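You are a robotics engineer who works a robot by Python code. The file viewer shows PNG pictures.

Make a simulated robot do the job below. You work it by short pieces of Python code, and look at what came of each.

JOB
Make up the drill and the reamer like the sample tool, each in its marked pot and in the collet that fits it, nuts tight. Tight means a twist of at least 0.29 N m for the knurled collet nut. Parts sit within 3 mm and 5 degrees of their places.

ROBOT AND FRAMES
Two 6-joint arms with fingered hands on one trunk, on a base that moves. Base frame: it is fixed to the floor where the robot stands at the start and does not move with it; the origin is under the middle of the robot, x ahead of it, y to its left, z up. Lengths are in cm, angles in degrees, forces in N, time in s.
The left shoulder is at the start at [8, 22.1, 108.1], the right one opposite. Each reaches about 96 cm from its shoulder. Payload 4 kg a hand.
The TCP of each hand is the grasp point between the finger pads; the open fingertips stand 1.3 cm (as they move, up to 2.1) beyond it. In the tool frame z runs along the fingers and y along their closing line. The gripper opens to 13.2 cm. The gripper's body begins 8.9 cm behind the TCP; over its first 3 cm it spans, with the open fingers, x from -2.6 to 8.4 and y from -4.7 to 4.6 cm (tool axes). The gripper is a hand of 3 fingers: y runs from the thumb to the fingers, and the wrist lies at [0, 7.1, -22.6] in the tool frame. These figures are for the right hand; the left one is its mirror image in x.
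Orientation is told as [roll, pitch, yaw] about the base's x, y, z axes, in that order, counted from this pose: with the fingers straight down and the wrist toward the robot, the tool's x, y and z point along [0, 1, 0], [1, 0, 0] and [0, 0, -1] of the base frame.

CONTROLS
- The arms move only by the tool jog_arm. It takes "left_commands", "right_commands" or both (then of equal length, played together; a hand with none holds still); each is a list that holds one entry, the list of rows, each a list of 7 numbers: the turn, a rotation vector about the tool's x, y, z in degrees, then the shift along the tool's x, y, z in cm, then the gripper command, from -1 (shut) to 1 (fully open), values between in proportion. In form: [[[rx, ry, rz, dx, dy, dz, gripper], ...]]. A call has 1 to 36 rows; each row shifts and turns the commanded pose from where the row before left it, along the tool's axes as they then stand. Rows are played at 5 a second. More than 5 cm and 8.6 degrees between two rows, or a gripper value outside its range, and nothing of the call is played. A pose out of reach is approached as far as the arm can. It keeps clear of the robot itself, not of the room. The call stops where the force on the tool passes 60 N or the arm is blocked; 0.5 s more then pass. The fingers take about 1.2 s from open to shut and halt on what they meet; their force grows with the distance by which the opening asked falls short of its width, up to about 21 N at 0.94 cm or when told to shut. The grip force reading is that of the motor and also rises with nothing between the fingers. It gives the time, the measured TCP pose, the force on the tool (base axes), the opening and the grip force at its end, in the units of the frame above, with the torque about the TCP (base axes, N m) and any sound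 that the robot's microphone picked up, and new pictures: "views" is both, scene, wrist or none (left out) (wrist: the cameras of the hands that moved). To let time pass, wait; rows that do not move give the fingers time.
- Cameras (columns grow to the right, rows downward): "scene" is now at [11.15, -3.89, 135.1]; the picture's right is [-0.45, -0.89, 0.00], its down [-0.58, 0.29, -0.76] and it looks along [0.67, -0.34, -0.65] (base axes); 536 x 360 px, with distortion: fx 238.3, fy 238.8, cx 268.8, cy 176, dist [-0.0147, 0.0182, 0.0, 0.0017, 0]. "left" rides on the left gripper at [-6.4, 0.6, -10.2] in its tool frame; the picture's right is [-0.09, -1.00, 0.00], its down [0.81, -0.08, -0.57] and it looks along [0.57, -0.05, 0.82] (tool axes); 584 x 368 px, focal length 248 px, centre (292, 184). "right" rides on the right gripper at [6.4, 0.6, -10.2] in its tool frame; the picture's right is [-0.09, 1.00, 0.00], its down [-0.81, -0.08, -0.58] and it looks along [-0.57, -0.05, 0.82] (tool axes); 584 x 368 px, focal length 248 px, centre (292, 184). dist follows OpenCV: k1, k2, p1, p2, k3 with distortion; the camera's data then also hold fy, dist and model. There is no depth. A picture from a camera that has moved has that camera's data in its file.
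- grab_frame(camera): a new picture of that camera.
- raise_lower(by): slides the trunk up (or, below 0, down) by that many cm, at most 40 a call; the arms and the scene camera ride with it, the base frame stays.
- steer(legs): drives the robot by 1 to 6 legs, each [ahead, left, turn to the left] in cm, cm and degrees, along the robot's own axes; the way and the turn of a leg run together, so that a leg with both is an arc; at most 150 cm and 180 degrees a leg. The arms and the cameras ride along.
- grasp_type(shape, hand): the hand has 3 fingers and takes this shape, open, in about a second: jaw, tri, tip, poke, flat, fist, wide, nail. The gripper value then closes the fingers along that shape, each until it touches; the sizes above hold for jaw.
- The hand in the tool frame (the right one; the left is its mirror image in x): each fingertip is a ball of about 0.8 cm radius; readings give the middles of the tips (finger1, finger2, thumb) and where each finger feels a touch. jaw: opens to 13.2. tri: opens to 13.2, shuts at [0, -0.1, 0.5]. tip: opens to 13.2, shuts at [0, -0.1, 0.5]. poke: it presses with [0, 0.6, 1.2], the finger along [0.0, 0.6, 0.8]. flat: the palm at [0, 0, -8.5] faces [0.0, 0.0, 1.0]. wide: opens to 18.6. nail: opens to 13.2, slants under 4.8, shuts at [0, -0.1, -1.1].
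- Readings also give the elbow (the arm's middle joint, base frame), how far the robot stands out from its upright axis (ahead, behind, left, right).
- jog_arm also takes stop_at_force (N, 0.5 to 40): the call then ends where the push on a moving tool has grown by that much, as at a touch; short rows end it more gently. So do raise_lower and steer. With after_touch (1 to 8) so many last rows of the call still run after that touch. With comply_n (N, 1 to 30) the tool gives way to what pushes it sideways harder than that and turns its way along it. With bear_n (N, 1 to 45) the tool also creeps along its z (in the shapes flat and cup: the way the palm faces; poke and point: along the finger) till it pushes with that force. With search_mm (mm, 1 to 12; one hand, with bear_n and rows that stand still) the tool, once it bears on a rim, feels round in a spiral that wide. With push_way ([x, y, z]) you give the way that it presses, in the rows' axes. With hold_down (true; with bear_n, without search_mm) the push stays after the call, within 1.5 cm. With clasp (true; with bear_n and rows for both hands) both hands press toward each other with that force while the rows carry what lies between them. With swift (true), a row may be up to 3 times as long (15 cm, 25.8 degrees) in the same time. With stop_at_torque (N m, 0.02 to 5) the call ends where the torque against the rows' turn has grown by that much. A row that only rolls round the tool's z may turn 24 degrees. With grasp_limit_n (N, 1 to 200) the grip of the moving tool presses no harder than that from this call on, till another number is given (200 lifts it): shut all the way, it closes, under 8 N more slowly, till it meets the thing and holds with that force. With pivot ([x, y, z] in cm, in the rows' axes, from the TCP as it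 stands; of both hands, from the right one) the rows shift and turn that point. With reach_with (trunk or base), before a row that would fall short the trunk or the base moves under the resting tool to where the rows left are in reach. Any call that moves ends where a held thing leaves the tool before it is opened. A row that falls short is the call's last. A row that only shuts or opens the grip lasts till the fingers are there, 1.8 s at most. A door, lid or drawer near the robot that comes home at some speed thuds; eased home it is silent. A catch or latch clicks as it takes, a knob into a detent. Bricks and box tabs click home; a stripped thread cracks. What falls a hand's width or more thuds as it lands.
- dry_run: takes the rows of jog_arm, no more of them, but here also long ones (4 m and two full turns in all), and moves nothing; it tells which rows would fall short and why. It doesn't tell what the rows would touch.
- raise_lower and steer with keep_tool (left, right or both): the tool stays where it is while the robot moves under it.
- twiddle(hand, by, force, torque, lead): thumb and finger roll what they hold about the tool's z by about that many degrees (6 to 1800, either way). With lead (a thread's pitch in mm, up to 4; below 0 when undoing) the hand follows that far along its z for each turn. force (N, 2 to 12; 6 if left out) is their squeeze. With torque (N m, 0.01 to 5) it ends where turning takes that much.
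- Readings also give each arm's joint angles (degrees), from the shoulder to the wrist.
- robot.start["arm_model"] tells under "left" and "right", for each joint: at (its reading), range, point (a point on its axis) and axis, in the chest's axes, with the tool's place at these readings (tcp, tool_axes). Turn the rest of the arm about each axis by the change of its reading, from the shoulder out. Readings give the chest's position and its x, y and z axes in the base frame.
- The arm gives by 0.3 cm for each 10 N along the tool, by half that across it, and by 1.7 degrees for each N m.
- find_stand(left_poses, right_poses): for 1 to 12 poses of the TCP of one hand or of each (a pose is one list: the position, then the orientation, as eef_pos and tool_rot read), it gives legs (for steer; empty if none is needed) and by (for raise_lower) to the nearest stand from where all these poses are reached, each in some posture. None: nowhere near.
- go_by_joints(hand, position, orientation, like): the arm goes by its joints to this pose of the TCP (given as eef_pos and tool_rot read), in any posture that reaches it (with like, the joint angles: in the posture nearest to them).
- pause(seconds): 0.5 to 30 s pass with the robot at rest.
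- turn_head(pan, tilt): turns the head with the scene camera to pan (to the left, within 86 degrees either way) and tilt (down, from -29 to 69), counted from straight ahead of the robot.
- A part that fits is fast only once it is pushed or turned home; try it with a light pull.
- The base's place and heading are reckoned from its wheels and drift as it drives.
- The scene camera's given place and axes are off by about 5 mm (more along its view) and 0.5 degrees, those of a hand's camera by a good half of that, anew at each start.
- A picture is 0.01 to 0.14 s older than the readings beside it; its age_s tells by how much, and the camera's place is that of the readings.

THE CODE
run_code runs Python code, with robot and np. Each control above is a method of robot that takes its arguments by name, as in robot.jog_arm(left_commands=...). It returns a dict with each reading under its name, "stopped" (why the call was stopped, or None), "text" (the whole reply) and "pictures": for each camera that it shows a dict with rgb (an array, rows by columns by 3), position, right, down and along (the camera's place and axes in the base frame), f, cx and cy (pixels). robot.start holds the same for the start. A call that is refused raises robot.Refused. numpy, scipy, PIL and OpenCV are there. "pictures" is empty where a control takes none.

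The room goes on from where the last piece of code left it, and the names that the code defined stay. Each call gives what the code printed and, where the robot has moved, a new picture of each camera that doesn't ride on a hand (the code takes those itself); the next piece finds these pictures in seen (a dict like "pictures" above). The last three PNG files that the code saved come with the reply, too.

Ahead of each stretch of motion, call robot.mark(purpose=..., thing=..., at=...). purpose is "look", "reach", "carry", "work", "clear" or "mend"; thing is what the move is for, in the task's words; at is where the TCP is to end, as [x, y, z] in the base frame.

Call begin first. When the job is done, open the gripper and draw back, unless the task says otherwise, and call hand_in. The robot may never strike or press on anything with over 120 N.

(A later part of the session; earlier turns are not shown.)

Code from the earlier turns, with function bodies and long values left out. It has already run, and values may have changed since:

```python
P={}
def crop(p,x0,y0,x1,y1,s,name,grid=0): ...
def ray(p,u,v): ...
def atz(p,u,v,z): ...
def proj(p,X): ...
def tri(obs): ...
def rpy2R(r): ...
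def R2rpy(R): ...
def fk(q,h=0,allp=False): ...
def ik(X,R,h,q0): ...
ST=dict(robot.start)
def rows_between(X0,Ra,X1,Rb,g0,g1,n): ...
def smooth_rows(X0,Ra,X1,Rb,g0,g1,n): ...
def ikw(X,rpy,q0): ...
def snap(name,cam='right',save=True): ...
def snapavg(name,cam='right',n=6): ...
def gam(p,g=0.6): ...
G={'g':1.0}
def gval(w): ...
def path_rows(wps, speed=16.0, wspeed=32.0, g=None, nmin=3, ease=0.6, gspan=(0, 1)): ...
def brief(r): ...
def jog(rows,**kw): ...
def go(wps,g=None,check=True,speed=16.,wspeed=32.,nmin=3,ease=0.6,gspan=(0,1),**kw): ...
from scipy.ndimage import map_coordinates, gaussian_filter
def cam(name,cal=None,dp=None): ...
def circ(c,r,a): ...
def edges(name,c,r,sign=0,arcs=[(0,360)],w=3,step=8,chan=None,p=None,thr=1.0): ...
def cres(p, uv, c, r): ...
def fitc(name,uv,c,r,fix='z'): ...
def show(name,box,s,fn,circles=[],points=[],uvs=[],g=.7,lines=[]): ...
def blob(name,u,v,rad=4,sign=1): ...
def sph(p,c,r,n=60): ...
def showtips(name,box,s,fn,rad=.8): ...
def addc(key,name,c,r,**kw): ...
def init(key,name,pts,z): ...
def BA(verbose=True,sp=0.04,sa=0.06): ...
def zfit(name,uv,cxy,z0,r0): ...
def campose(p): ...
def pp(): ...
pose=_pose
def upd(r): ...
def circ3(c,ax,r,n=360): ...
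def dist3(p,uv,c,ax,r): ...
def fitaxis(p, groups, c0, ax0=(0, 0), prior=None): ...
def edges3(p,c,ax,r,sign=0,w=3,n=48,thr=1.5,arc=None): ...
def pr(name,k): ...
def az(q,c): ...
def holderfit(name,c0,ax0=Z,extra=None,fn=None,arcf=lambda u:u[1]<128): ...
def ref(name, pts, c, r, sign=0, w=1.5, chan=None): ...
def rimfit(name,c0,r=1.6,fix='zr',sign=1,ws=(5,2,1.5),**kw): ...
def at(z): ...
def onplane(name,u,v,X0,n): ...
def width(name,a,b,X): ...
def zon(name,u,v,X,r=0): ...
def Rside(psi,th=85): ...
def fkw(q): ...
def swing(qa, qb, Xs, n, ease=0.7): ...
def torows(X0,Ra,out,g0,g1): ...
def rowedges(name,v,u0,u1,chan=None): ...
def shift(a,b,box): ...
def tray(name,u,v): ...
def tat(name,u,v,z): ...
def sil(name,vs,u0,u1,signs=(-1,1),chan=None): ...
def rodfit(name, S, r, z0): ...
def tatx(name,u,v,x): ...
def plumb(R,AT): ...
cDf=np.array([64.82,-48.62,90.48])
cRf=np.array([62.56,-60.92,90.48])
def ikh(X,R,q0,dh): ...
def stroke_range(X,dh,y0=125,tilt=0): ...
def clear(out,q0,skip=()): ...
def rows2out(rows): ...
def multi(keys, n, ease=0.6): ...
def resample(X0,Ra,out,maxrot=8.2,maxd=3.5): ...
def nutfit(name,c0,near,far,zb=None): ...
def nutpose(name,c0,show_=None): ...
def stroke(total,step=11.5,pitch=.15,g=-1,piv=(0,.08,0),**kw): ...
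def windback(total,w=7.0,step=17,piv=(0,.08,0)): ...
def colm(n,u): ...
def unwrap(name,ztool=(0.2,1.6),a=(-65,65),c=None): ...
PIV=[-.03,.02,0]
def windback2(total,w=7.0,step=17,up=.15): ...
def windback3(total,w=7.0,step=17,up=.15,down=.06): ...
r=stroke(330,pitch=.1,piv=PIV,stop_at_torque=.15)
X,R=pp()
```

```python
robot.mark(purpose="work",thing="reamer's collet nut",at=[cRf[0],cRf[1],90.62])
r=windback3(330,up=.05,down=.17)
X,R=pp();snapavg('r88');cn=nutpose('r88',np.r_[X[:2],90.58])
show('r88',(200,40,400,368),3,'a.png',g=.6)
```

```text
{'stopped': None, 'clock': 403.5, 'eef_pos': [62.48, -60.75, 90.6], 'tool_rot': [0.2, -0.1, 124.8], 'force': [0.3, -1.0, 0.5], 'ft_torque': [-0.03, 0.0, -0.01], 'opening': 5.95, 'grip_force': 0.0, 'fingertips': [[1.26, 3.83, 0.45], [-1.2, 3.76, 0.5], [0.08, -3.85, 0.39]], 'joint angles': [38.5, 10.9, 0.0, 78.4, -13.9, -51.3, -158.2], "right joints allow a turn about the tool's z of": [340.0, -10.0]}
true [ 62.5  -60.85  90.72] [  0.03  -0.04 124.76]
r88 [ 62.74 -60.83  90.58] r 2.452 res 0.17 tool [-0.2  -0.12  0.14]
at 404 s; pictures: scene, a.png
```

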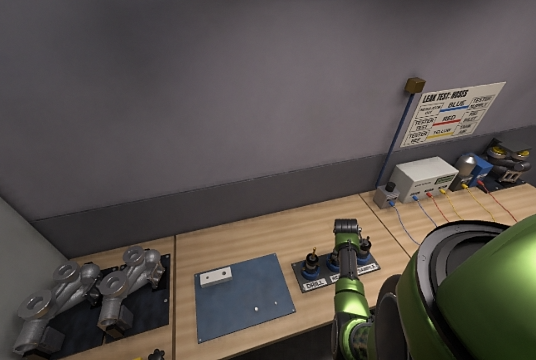

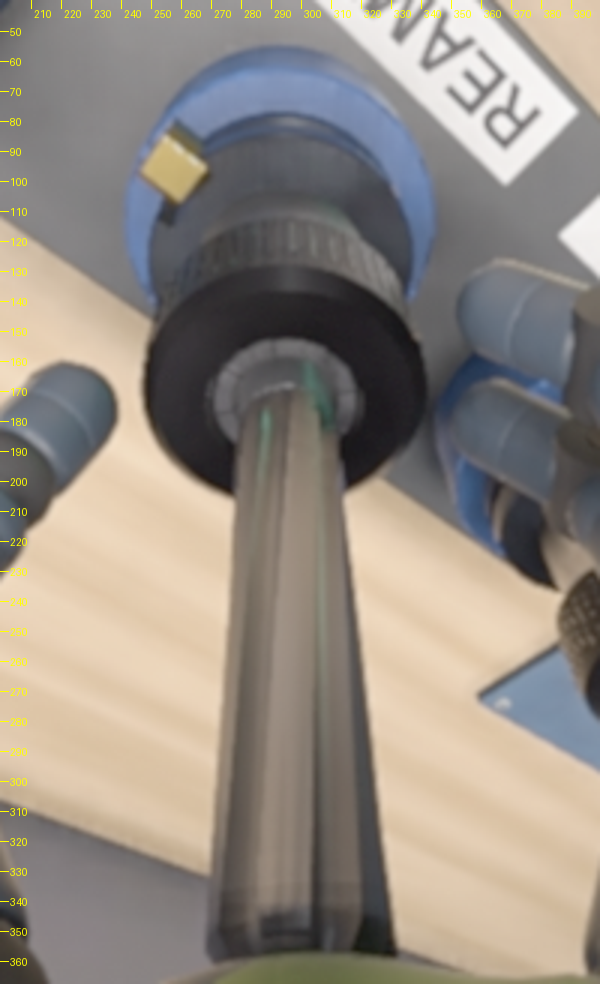

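```python
robot.mark(purpose="work",thing="reamer's collet nut",at=[cRf[0],cRf[1],90.6])
r=jog([[0,0,0,-.07,-.11,.04,gval(5.3)],[0,0,0,0,0,0,-1]],grasp_limit_n=12)
assert np.linalg.norm(r['right_force'])<8
r=stroke(330,pitch=.1,piv=PIV,stop_at_torque=.15)
X,R=pp();snapavg('r89');show('r89',(200,40,400,368),3,'a.png',g=.6)
```

```text
{'stopped': None, 'clock': 405.3, 'eef_pos': [62.6, -60.87, 90.6], 'tool_rot': [0.2, -0.1, 124.8], 'force': [1.6, -0.2, -0.3], 'ft_torque': [-0.01, 0.04, -0.02], 'opening': 4.34, 'grip_force': 12.2, 'fingertips': [[1.15, 2.9, 0.57], [-1.2, 2.9, 0.54], [0.01, -3.03, 0.35]], 'touch': [[0.98, 2.41, 0.49], [-0.87, 2.38, 0.29], [-0.06, -2.42, 0.28]], 'joint angles': [38.5, 11.1, 0.0, 78.0, -14.0, -51.3, -158.1], "right joints allow a turn about the tool's z of": [340.0, -10.0]}
{'stopped': None, 'clock': 412.5, 'eef_pos': [62.6, -60.87, 90.53], 'tool_rot': [-0.2, -0.2, 154.7], 'force': [1.5, -0.8, -0.7], 'ft_torque': [-0.04, -0.03, 0.06], 'opening': 4.28, 'grip_force': 12.4, 'fingertips': [[1.15, 2.9, 0.57], [-1.2, 2.9, 0.54], [0.01, -3.03, 0.35]], 'touch': [[0.92, 2.4, 0.57], [-0.95, 2.36, 0.45], [0.01, -2.37, 0.38]], 'joint angles': [43.3, 11.1, 0.0, 77.9, 14.8, -51.5, 156.7], "right joints allow a turn about the tool's z of": [10.0, -340.0]}
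true [ 62.66 -61.    90.5 ] [ -0.25  -0.09 154.81]
at 413 s; pictures: scene, a.png
```

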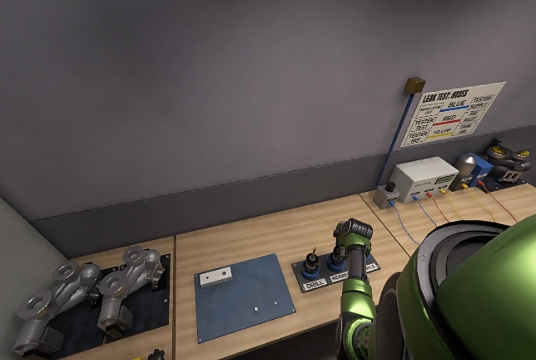

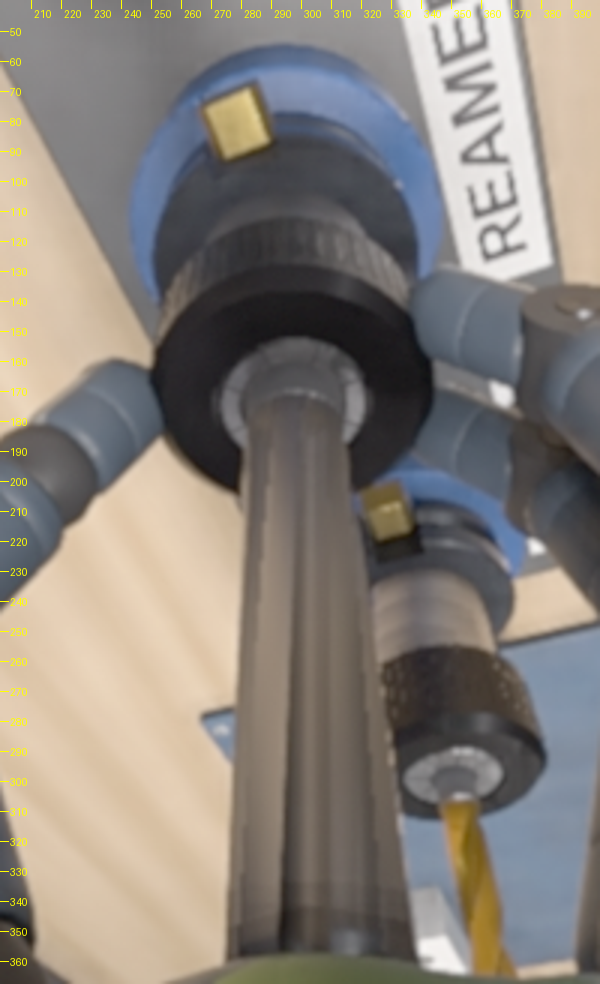

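```python
robot.mark(purpose="work",thing="reamer's collet nut",at=[cRf[0],cRf[1],90.55])
r=windback3(330,up=.15,down=.13)
r=jog([[0,0,0,0,0,0,-1]],grasp_limit_n=14)
assert np.linalg.norm(r['right_force'])<8
r=stroke(330,step=9.6,pitch=.1,piv=PIV,stop_at_torque=.15)
X,R=pp();snapavg('r90');show('r90',(200,40,400,368),3,'a.png',g=.6)
```

```text
{'stopped': None, 'clock': 419.3, 'eef_pos': [62.51, -60.77, 90.62], 'tool_rot': [0.0, -0.1, 124.6], 'force': [1.1, 0.0, 0.0], 'ft_torque': [0.02, -0.01, -0.03], 'opening': 5.91, 'grip_force': 0.0, 'fingertips': [[1.18, 3.78, 0.51], [-1.14, 3.83, 0.52], [-0.03, -3.78, 0.41]], 'joint angles': [38.5, 11.0, 0.0, 78.1, -14.0, -51.1, -158.1], "right joints allow a turn about the tool's z of": [340.0, -10.0]}
{'stopped': None, 'clock': 420.7, 'eef_pos': [62.67, -60.98, 90.53], 'tool_rot': [0.0, -0.1, 124.6], 'force': [1.6, -1.5, 0.3], 'mean force': [0.49, -0.24, 0.08], 'ft_torque': [0.01, 0.0, -0.03], 'opening': 4.38, 'grip_force': 13.8, 'fingertips': [[1.23, 3.08, 0.5], [-1.18, 2.86, 0.55], [0.01, -3.04, 0.46]], 'touch': [[0.92, 2.47, 0.52], [-0.9, 2.4, 0.51], [0.11, -2.47, 0.46]], 'joint angles': [38.5, 11.0, 0.0, 78.1, -13.9, -51.1, -158.1], "right joints allow a turn about the tool's z of": [340.0, -10.0]}
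{'stopped': 'stopped in row 20 (right hand): the torque grew by the amount asked; the commanded pose is now the measured one', 'clock': 425.3, 'eef_pos': [62.49, -60.75, 90.6], 'tool_rot': [-0.5, 0.5, -46.7], 'force': [-0.8, 2.1, 0.5], 'ft_torque': [0.07, 0.03, -0.14], 'opening': 4.32, 'grip_force': 13.3, 'fingertips': [[1.17, 2.89, 0.51], [-1.18, 2.86, 0.55], [0.02, -2.88, 0.29]], 'touch': [[0.95, 2.34, 0.51], [-0.85, 2.43, 0.59], [-0.11, -2.4, 0.46]], 'joint angles': [41.4, 42.1, 0.0, 28.0, 3.3, -110.3, 5.5], "right joints allow a turn about the tool's z of": [170.0, -180.0], 'stopped in row 20 (right hand)': 'the torque grew by the amount asked; the commanded pose is now the measured one'}
true [ 62.49 -60.71  90.52] [ -0.54   0.45 -46.66]
at 425 s; pictures: scene, a.png
```

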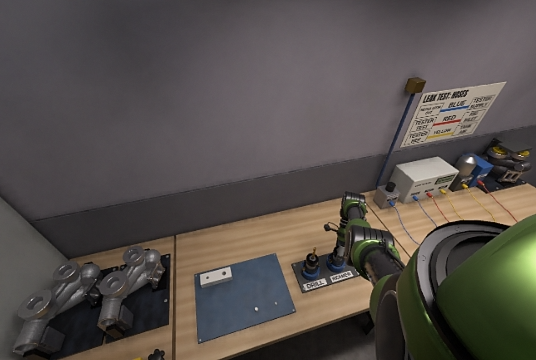

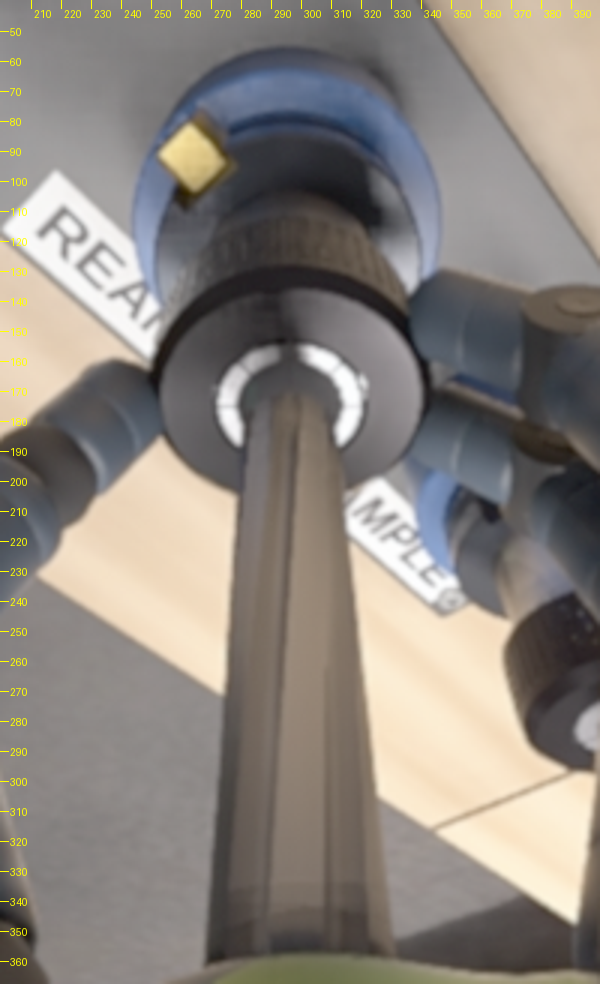

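```python
robot.mark(purpose="work",thing="reamer's collet nut",at=[cRf[0],cRf[1],90.55])
rows=[[0,0,0,0,0,0,-1]]+[[0,0,1.5,0,0,0,-1]]*15+[[0,0,0,0,0,0,-1]]*2
r=jog(rows,pivot=PIV,grasp_limit_n=21,stop_at_torque=.7)
X,R=pp();snapavg('r91');show('r91',(200,40,400,368),3,'a.png',g=.6)
```

```text
{'stopped': None, 'clock': 429.4, 'eef_pos': [62.48, -60.73, 90.61], 'tool_rot': [-0.2, 0.4, -68.0], 'force': [0.1, 0.5, 0.2], 'mean force': [-0.17, 0.6, 0.07], 'ft_torque': [0.09, 0.04, 0.37], 'opening': 4.31, 'grip_force': 21.4, 'fingertips': [[1.22, 2.85, 0.49], [-1.18, 2.86, 0.55], [0.0, -2.95, 0.23]], 'touch': [[0.97, 2.32, 0.5], [-0.86, 2.42, 0.56], [0.03, -2.33, 0.41]], 'joint angles': [44.0, 38.8, 0.0, 34.3, 16.3, -110.0, 24.6], "right joints allow a turn about the tool's z of": [140.0, -200.0]}
true [ 62.3  -60.76  90.62] [ -0.27   0.27 -68.  ]
at 429 s; pictures: scene, a.png
```

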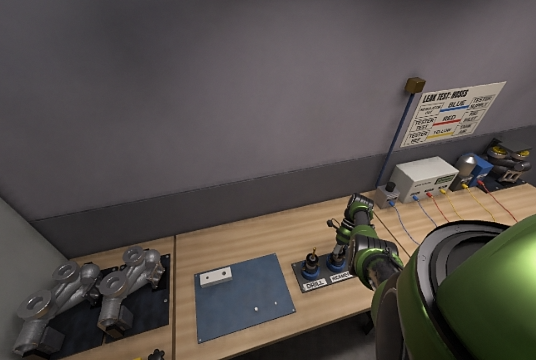

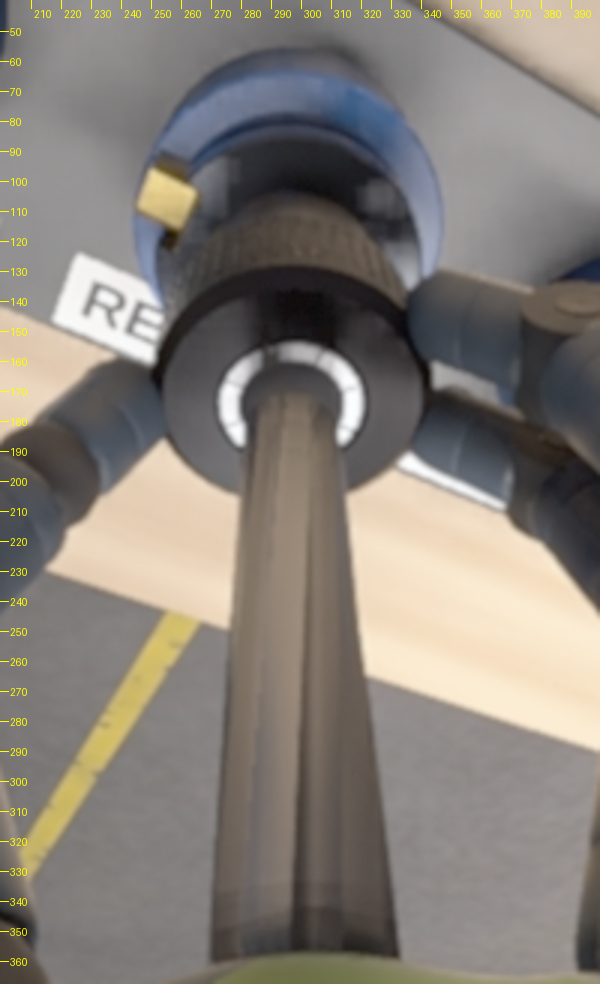

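```python
robot.mark(purpose="work",thing="reamer's collet nut",at=[cRf[0],cRf[1],90.55])
rows=[[0,0,1.5,0,0,0,-1]]*7+[[0,0,0,0,0,0,-1]]*2
r=jog(rows,pivot=PIV,stop_at_torque=.2)
X,R=pp();snapavg('r92')
Us=[]
for n in ('r90','r91','r92'):
    cc=nutpose(n,np.r_[P[n]['X'][:2],90.4]);ct=P[n]['R'].T@(cc-P[n]['X'])
    U=unwrap(n,(ct[2]+.65,ct[2]+1.89),c=ct[:2]);U=U-gaussian_filter(U,(0,20));Us.append(U.mean(0))
for a,b in ((Us[0],Us[1]),(Us[1],Us[2])):
    cs=[(s*.25,float(round(np.corrcoef(a[60:-60],np.roll(b,s)[60:-60])[0,1],2))) for s in range(-16,60)]
    print([c for i,c in enumerate(cs[1:-1],1) if c[1]>=cs[i-1][1] and c[1]>cs[i+1][1]])
```

```text
{'stopped': None, 'clock': 431.3, 'eef_pos': [62.46, -60.88, 90.75], 'tool_rot': [-0.5, 0.3, -78.6], 'force': [0.0, 2.4, -0.7], 'mean force': [0.55, 1.29, -0.63], 'ft_torque': [0.06, -0.01, 0.45], 'opening': 4.32, 'grip_force': 20.7, 'fingertips': [[1.22, 2.85, 0.49], [-1.17, 2.8, 0.35], [0.0, -2.95, 0.23]], 'touch': [[0.89, 2.32, 0.45], [-0.87, 2.32, 0.43], [0.01, -2.4, 0.38]], 'joint angles': [45.1, 36.7, 0.0, 38.1, 21.9, -108.8, 34.5], "right joints allow a turn about the tool's z of": [130.0, -210.0]}
true [ 62.41 -60.76  90.58] [ -0.52   0.23 -78.5 ]
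r90 [ 62.35 -60.86  90.4 ] r 2.437 res 0.14 tool [-0.2   0.01  0.12]
r91 [ 62.07 -60.86  90.4 ] r 2.459 res 0.14 tool [-0.25 -0.    0.22]
r92 [ 62.22 -60.81  90.4 ] r 2.44 res 0.14 tool [-0.2   0.02  0.18]
[(3.5, 0.58), (11.25, 0.35)]
[(3.5, 0.79), (11.5, 0.51)]
at 431 s; pictures: scene
```

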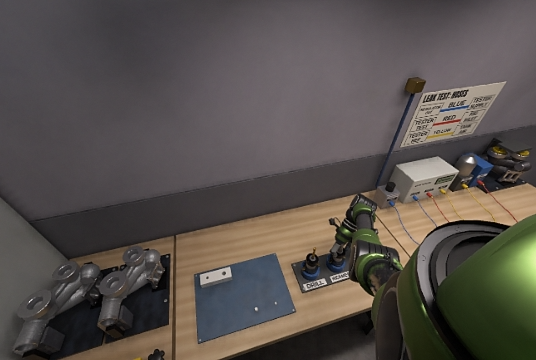

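```python
X,R=pose()
G['g']=gval(7)
for yaws in ((-90,-105,-120,-125),(-95,-115,-135,-145),(-100,-125,-150,-165)):
    wps=[(np.r_[X[:2],93],[0,0,yaws[0]]),(np.r_[X[:2],97.5],[0,0,yaws[1]]),(np.r_[X[:2],102],[0,0,yaws[2]]),(np.r_[X[:2]+[0,0],107],[0,0,yaws[3]])]
    rows=path_rows(wps,12,36,1,3,.5,(.3,1))
    print(yaws,len(rows));clear(rows2out(rows),ST['right_joint angles'],skip=('table','hR'))
    print(robot.dry_run(right_commands=[rows])['text'][:300])
```

```text
(-90, -105, -120, -125) 10
ik err 0.0 {'drill': (3.4, 2), 'reamer': (0.4, 0), 'sample': (3.9, 0), 'hD': (5.2, 0), 'hS': (4.6, 0), 'blk': (40.6, 0)} [  48.   25.    0.   85.   43. -114.   93.]
every row is in reach
right fingertips at the last pose, as now bent (base frame): [[61.7, -63.7, 106.5], [59.8, -62.3, 106.6], [64.1, -58.4, 106.7]]
(-95, -115, -135, -145) 12
ik err 0.0 {'drill': (3.3, 3), 'reamer': (0.2, 0), 'sample': (3.8, 0), 'hD': (5.1, 0), 'hS': (4.5, 0), 'blk': (40.5, 1)} [  48.   22.    0.   91.   41. -103.  109.]
every row is in reach
right fingertips at the last pose, as now bent (base frame): [[60.7, -63.3, 106.5], [59.4, -61.3, 106.6], [64.8, -59.1, 106.7]]
(-100, -125, -150, -165) 13
ik err 0.0 {'drill': (3.2, 3), 'reamer': (0.1, 0), 'sample': (3.7, 0), 'hD': (5.0, 0), 'hS': (4.4, 0), 'blk': (40.4, 2)} [ 48.  18.   0.  96.  35. -92. 126.]
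every row is in reach
right fingertips at the last pose, as now bent (base frame): [[60.0, -62.6, 106.5], [59.4, -60.2, 106.6], [65.2, -60.0, 106.7]]
at 431 s; pictures: scene
```

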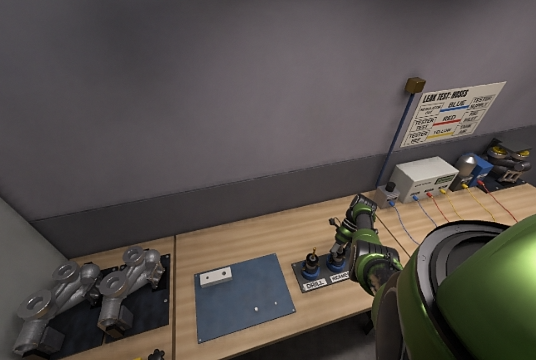

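```python
robot.mark(purpose="clear",thing="reamer's collet nut",at=[float(X[0]),float(X[1]),108])
r=jog([[0,0,0,0,0,0,gval(7)]])
X,R=pose()
wps=[(np.r_[X[:2],93.5],[0,0,-92]),(np.r_[X[:2],98],[0,0,-112]),(np.r_[X[:2],103],[0,0,-132]),(np.r_[X[:2],108],[0,0,-142])]
r=go(wps,g=1,speed=11,wspeed=34,ease=.6,gspan=(.45,1))
X,R=pp();snapavg('r93');snapavg('s93','scene')
show('r93',(0,0,584,368),2,'a.png');show('s93',(180,220,400,350),5,'b.png')
```

```text
{'stopped': None, 'clock': 433.3, 'eef_pos': [62.44, -60.87, 90.8], 'tool_rot': [-0.4, 0.2, -79.4], 'force': [0.4, 0.4, 0.3], 'mean force': [0.04, 0.47, -0.55], 'ft_torque': [-0.01, -0.04, 0.03], 'opening': 6.86, 'grip_force': 0.0, 'fingertips': [[1.15, 4.34, 0.62], [-1.14, 4.28, 0.52], [-0.05, -4.39, 0.41]], 'joint angles': [45.1, 36.4, 0.0, 38.9, 22.3, -108.8, 35.3], "right joints allow a turn about the tool's z of": [130.0, -210.0]}
{'stopped': None, 'clock': 436.0, 'eef_pos': [62.46, -60.66, 108.06], 'tool_rot': [0.0, 0.0, -141.9], 'force': [0.4, -0.1, -0.6], 'ft_torque': [0.0, 0.0, 0.0], 'opening': 13.16, 'grip_force': 0.0, 'fingertips': [[1.22, 7.32, 0.58], [-1.22, 7.31, 0.56], [0.01, -7.46, 0.35]], 'joint angles': [48.6, 22.3, 0.0, 91.2, 41.9, -105.7, 108.0], "right joints allow a turn about the tool's z of": [70.0, -10.0]}
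true [ 62.5  -60.67 107.86] [  -0.07    0.01 -141.78]
at 436 s; pictures: scene, a.png, b.png
```

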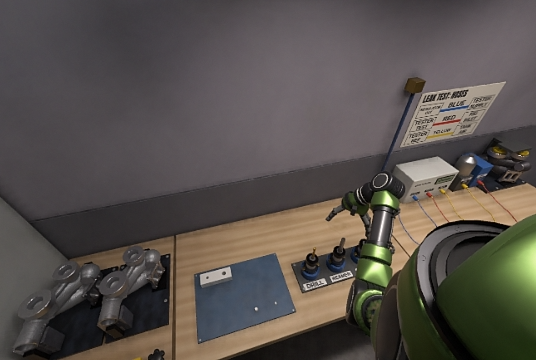

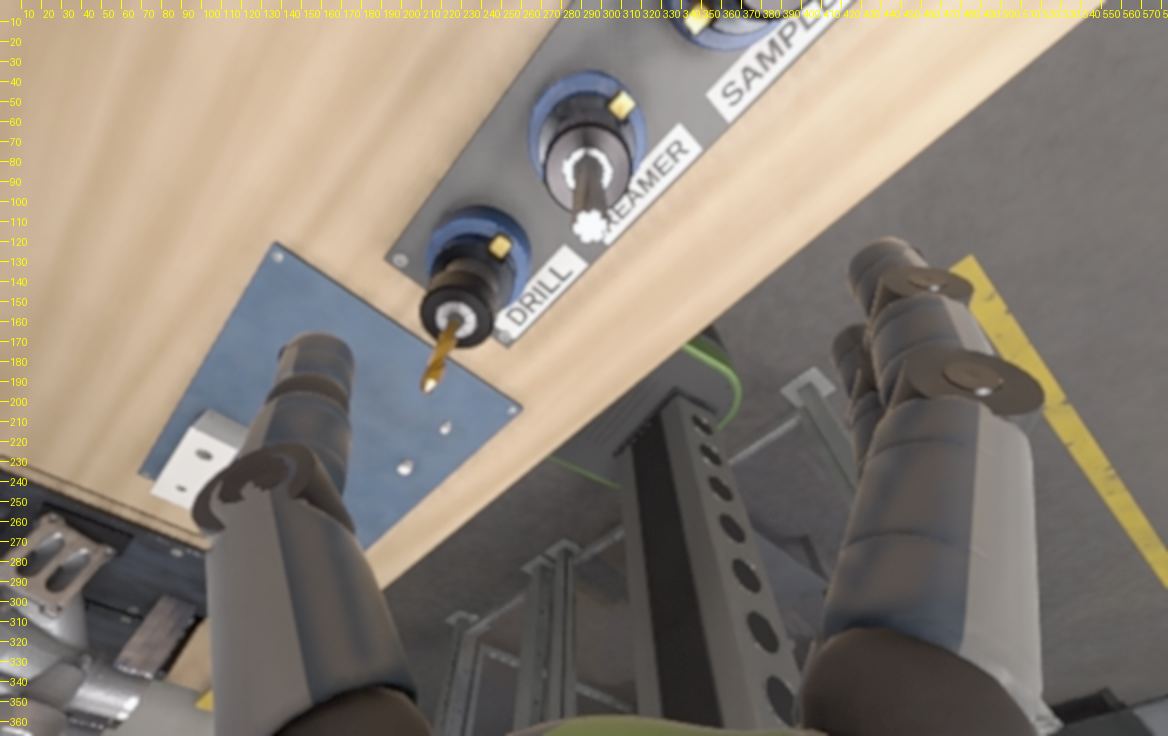

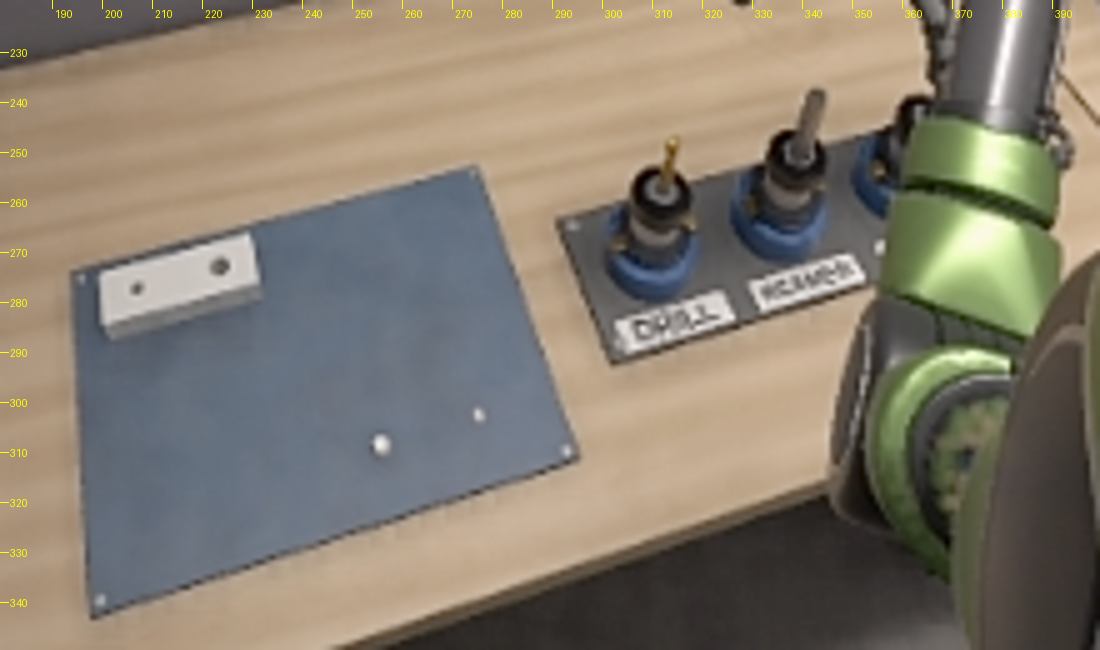

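```python
zt=90.42
C=lambda c:[(np.r_[c[:2],zt-.45],2.47),(np.r_[c[:2],zt],1.25),(np.r_[c[:2],82.5],4.0)]
show('r93',(195,25,345,205),6,'a.png',circles=C(cDf)+C(cRf),points=[np.r_[cDf[:2],98],np.r_[cRf[:2],99.03]],g=.6)
show('r90',(330,170,470,330),6,'b.png',circles=C(np.array([60.3,-73.2]))[:2],g=.5)
show('r89',(300,180,400,368),5,'c.png',circles=C(cDf)[:2],g=.5)
```

```text
at 436 s; pictures: a.png, b.png, c.png
```

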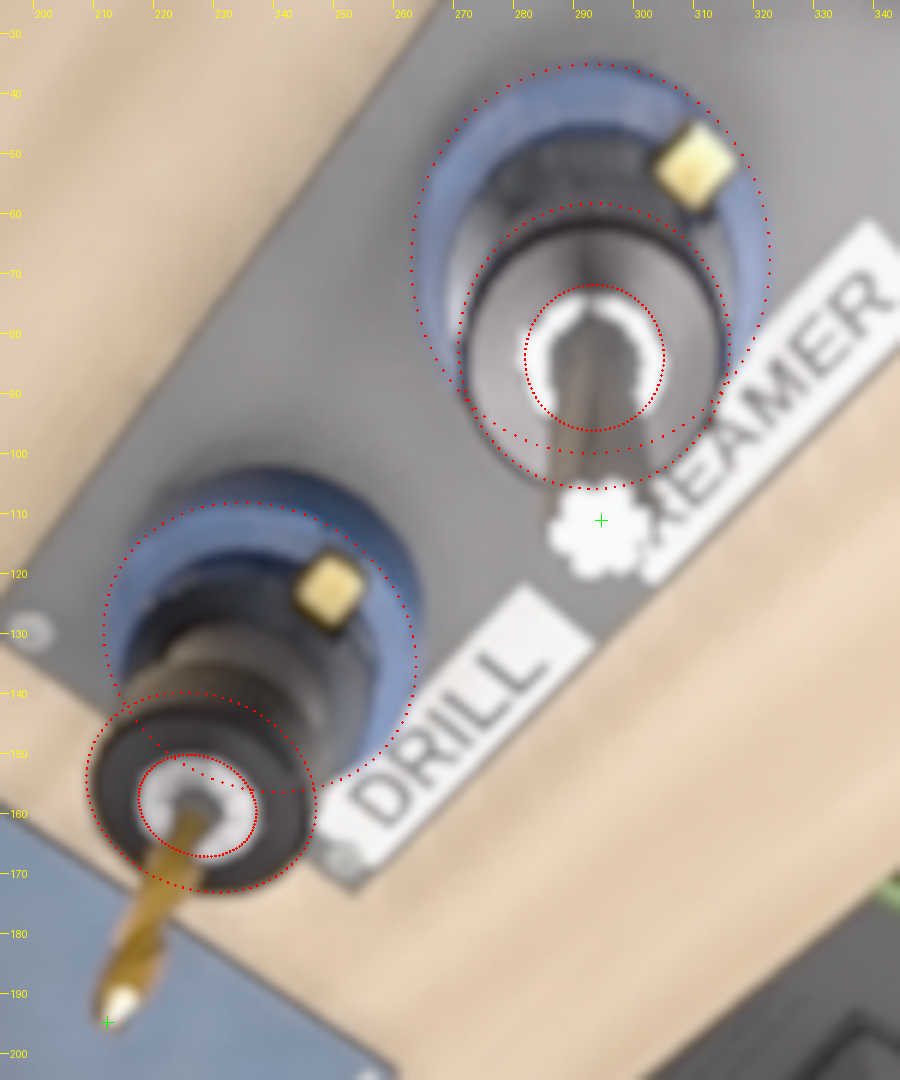

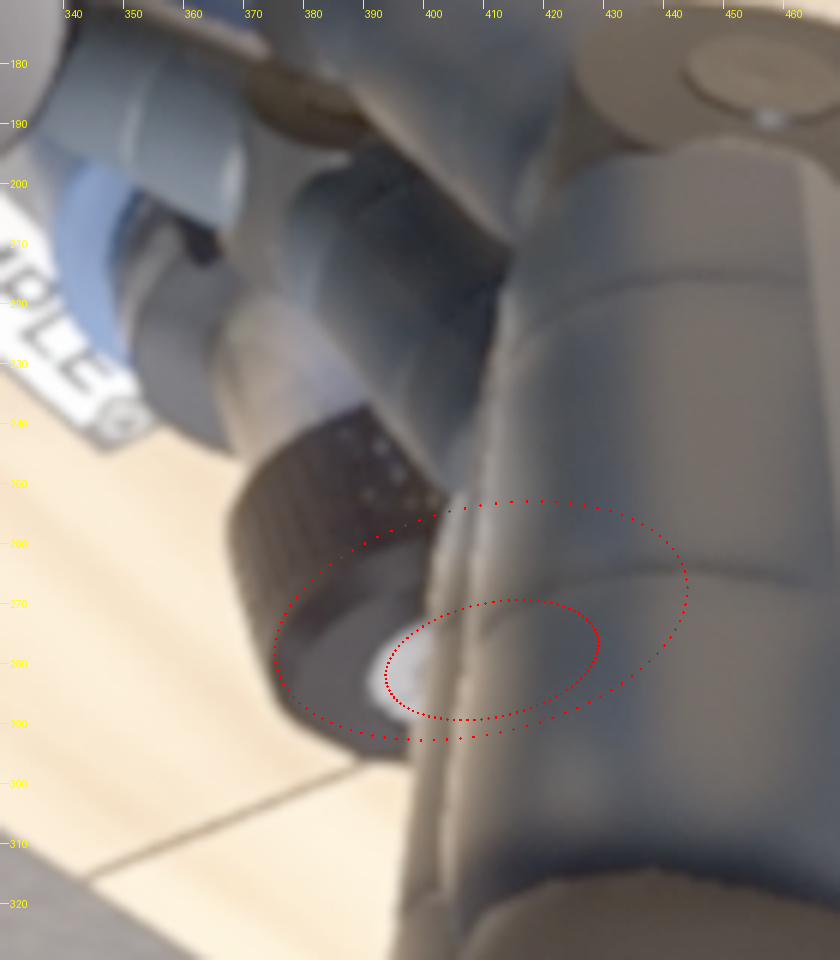

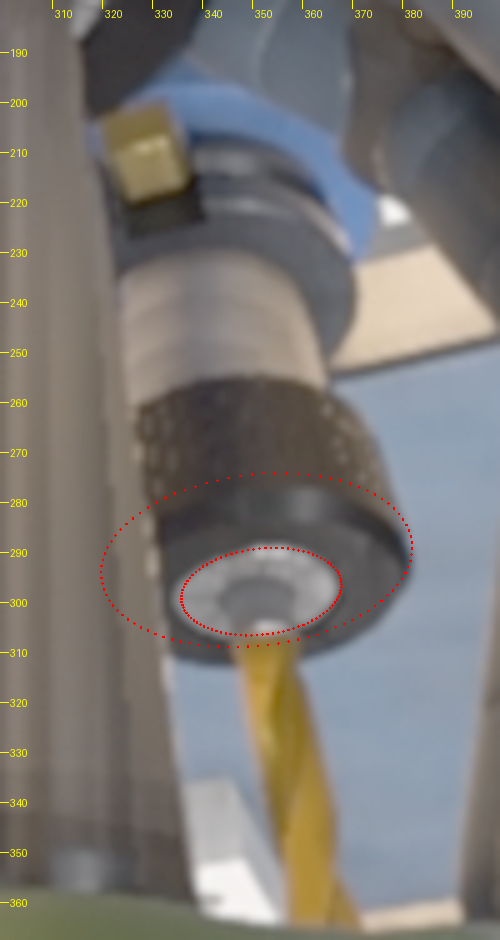

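Request:
hand_in()

```text
Handed in.
```

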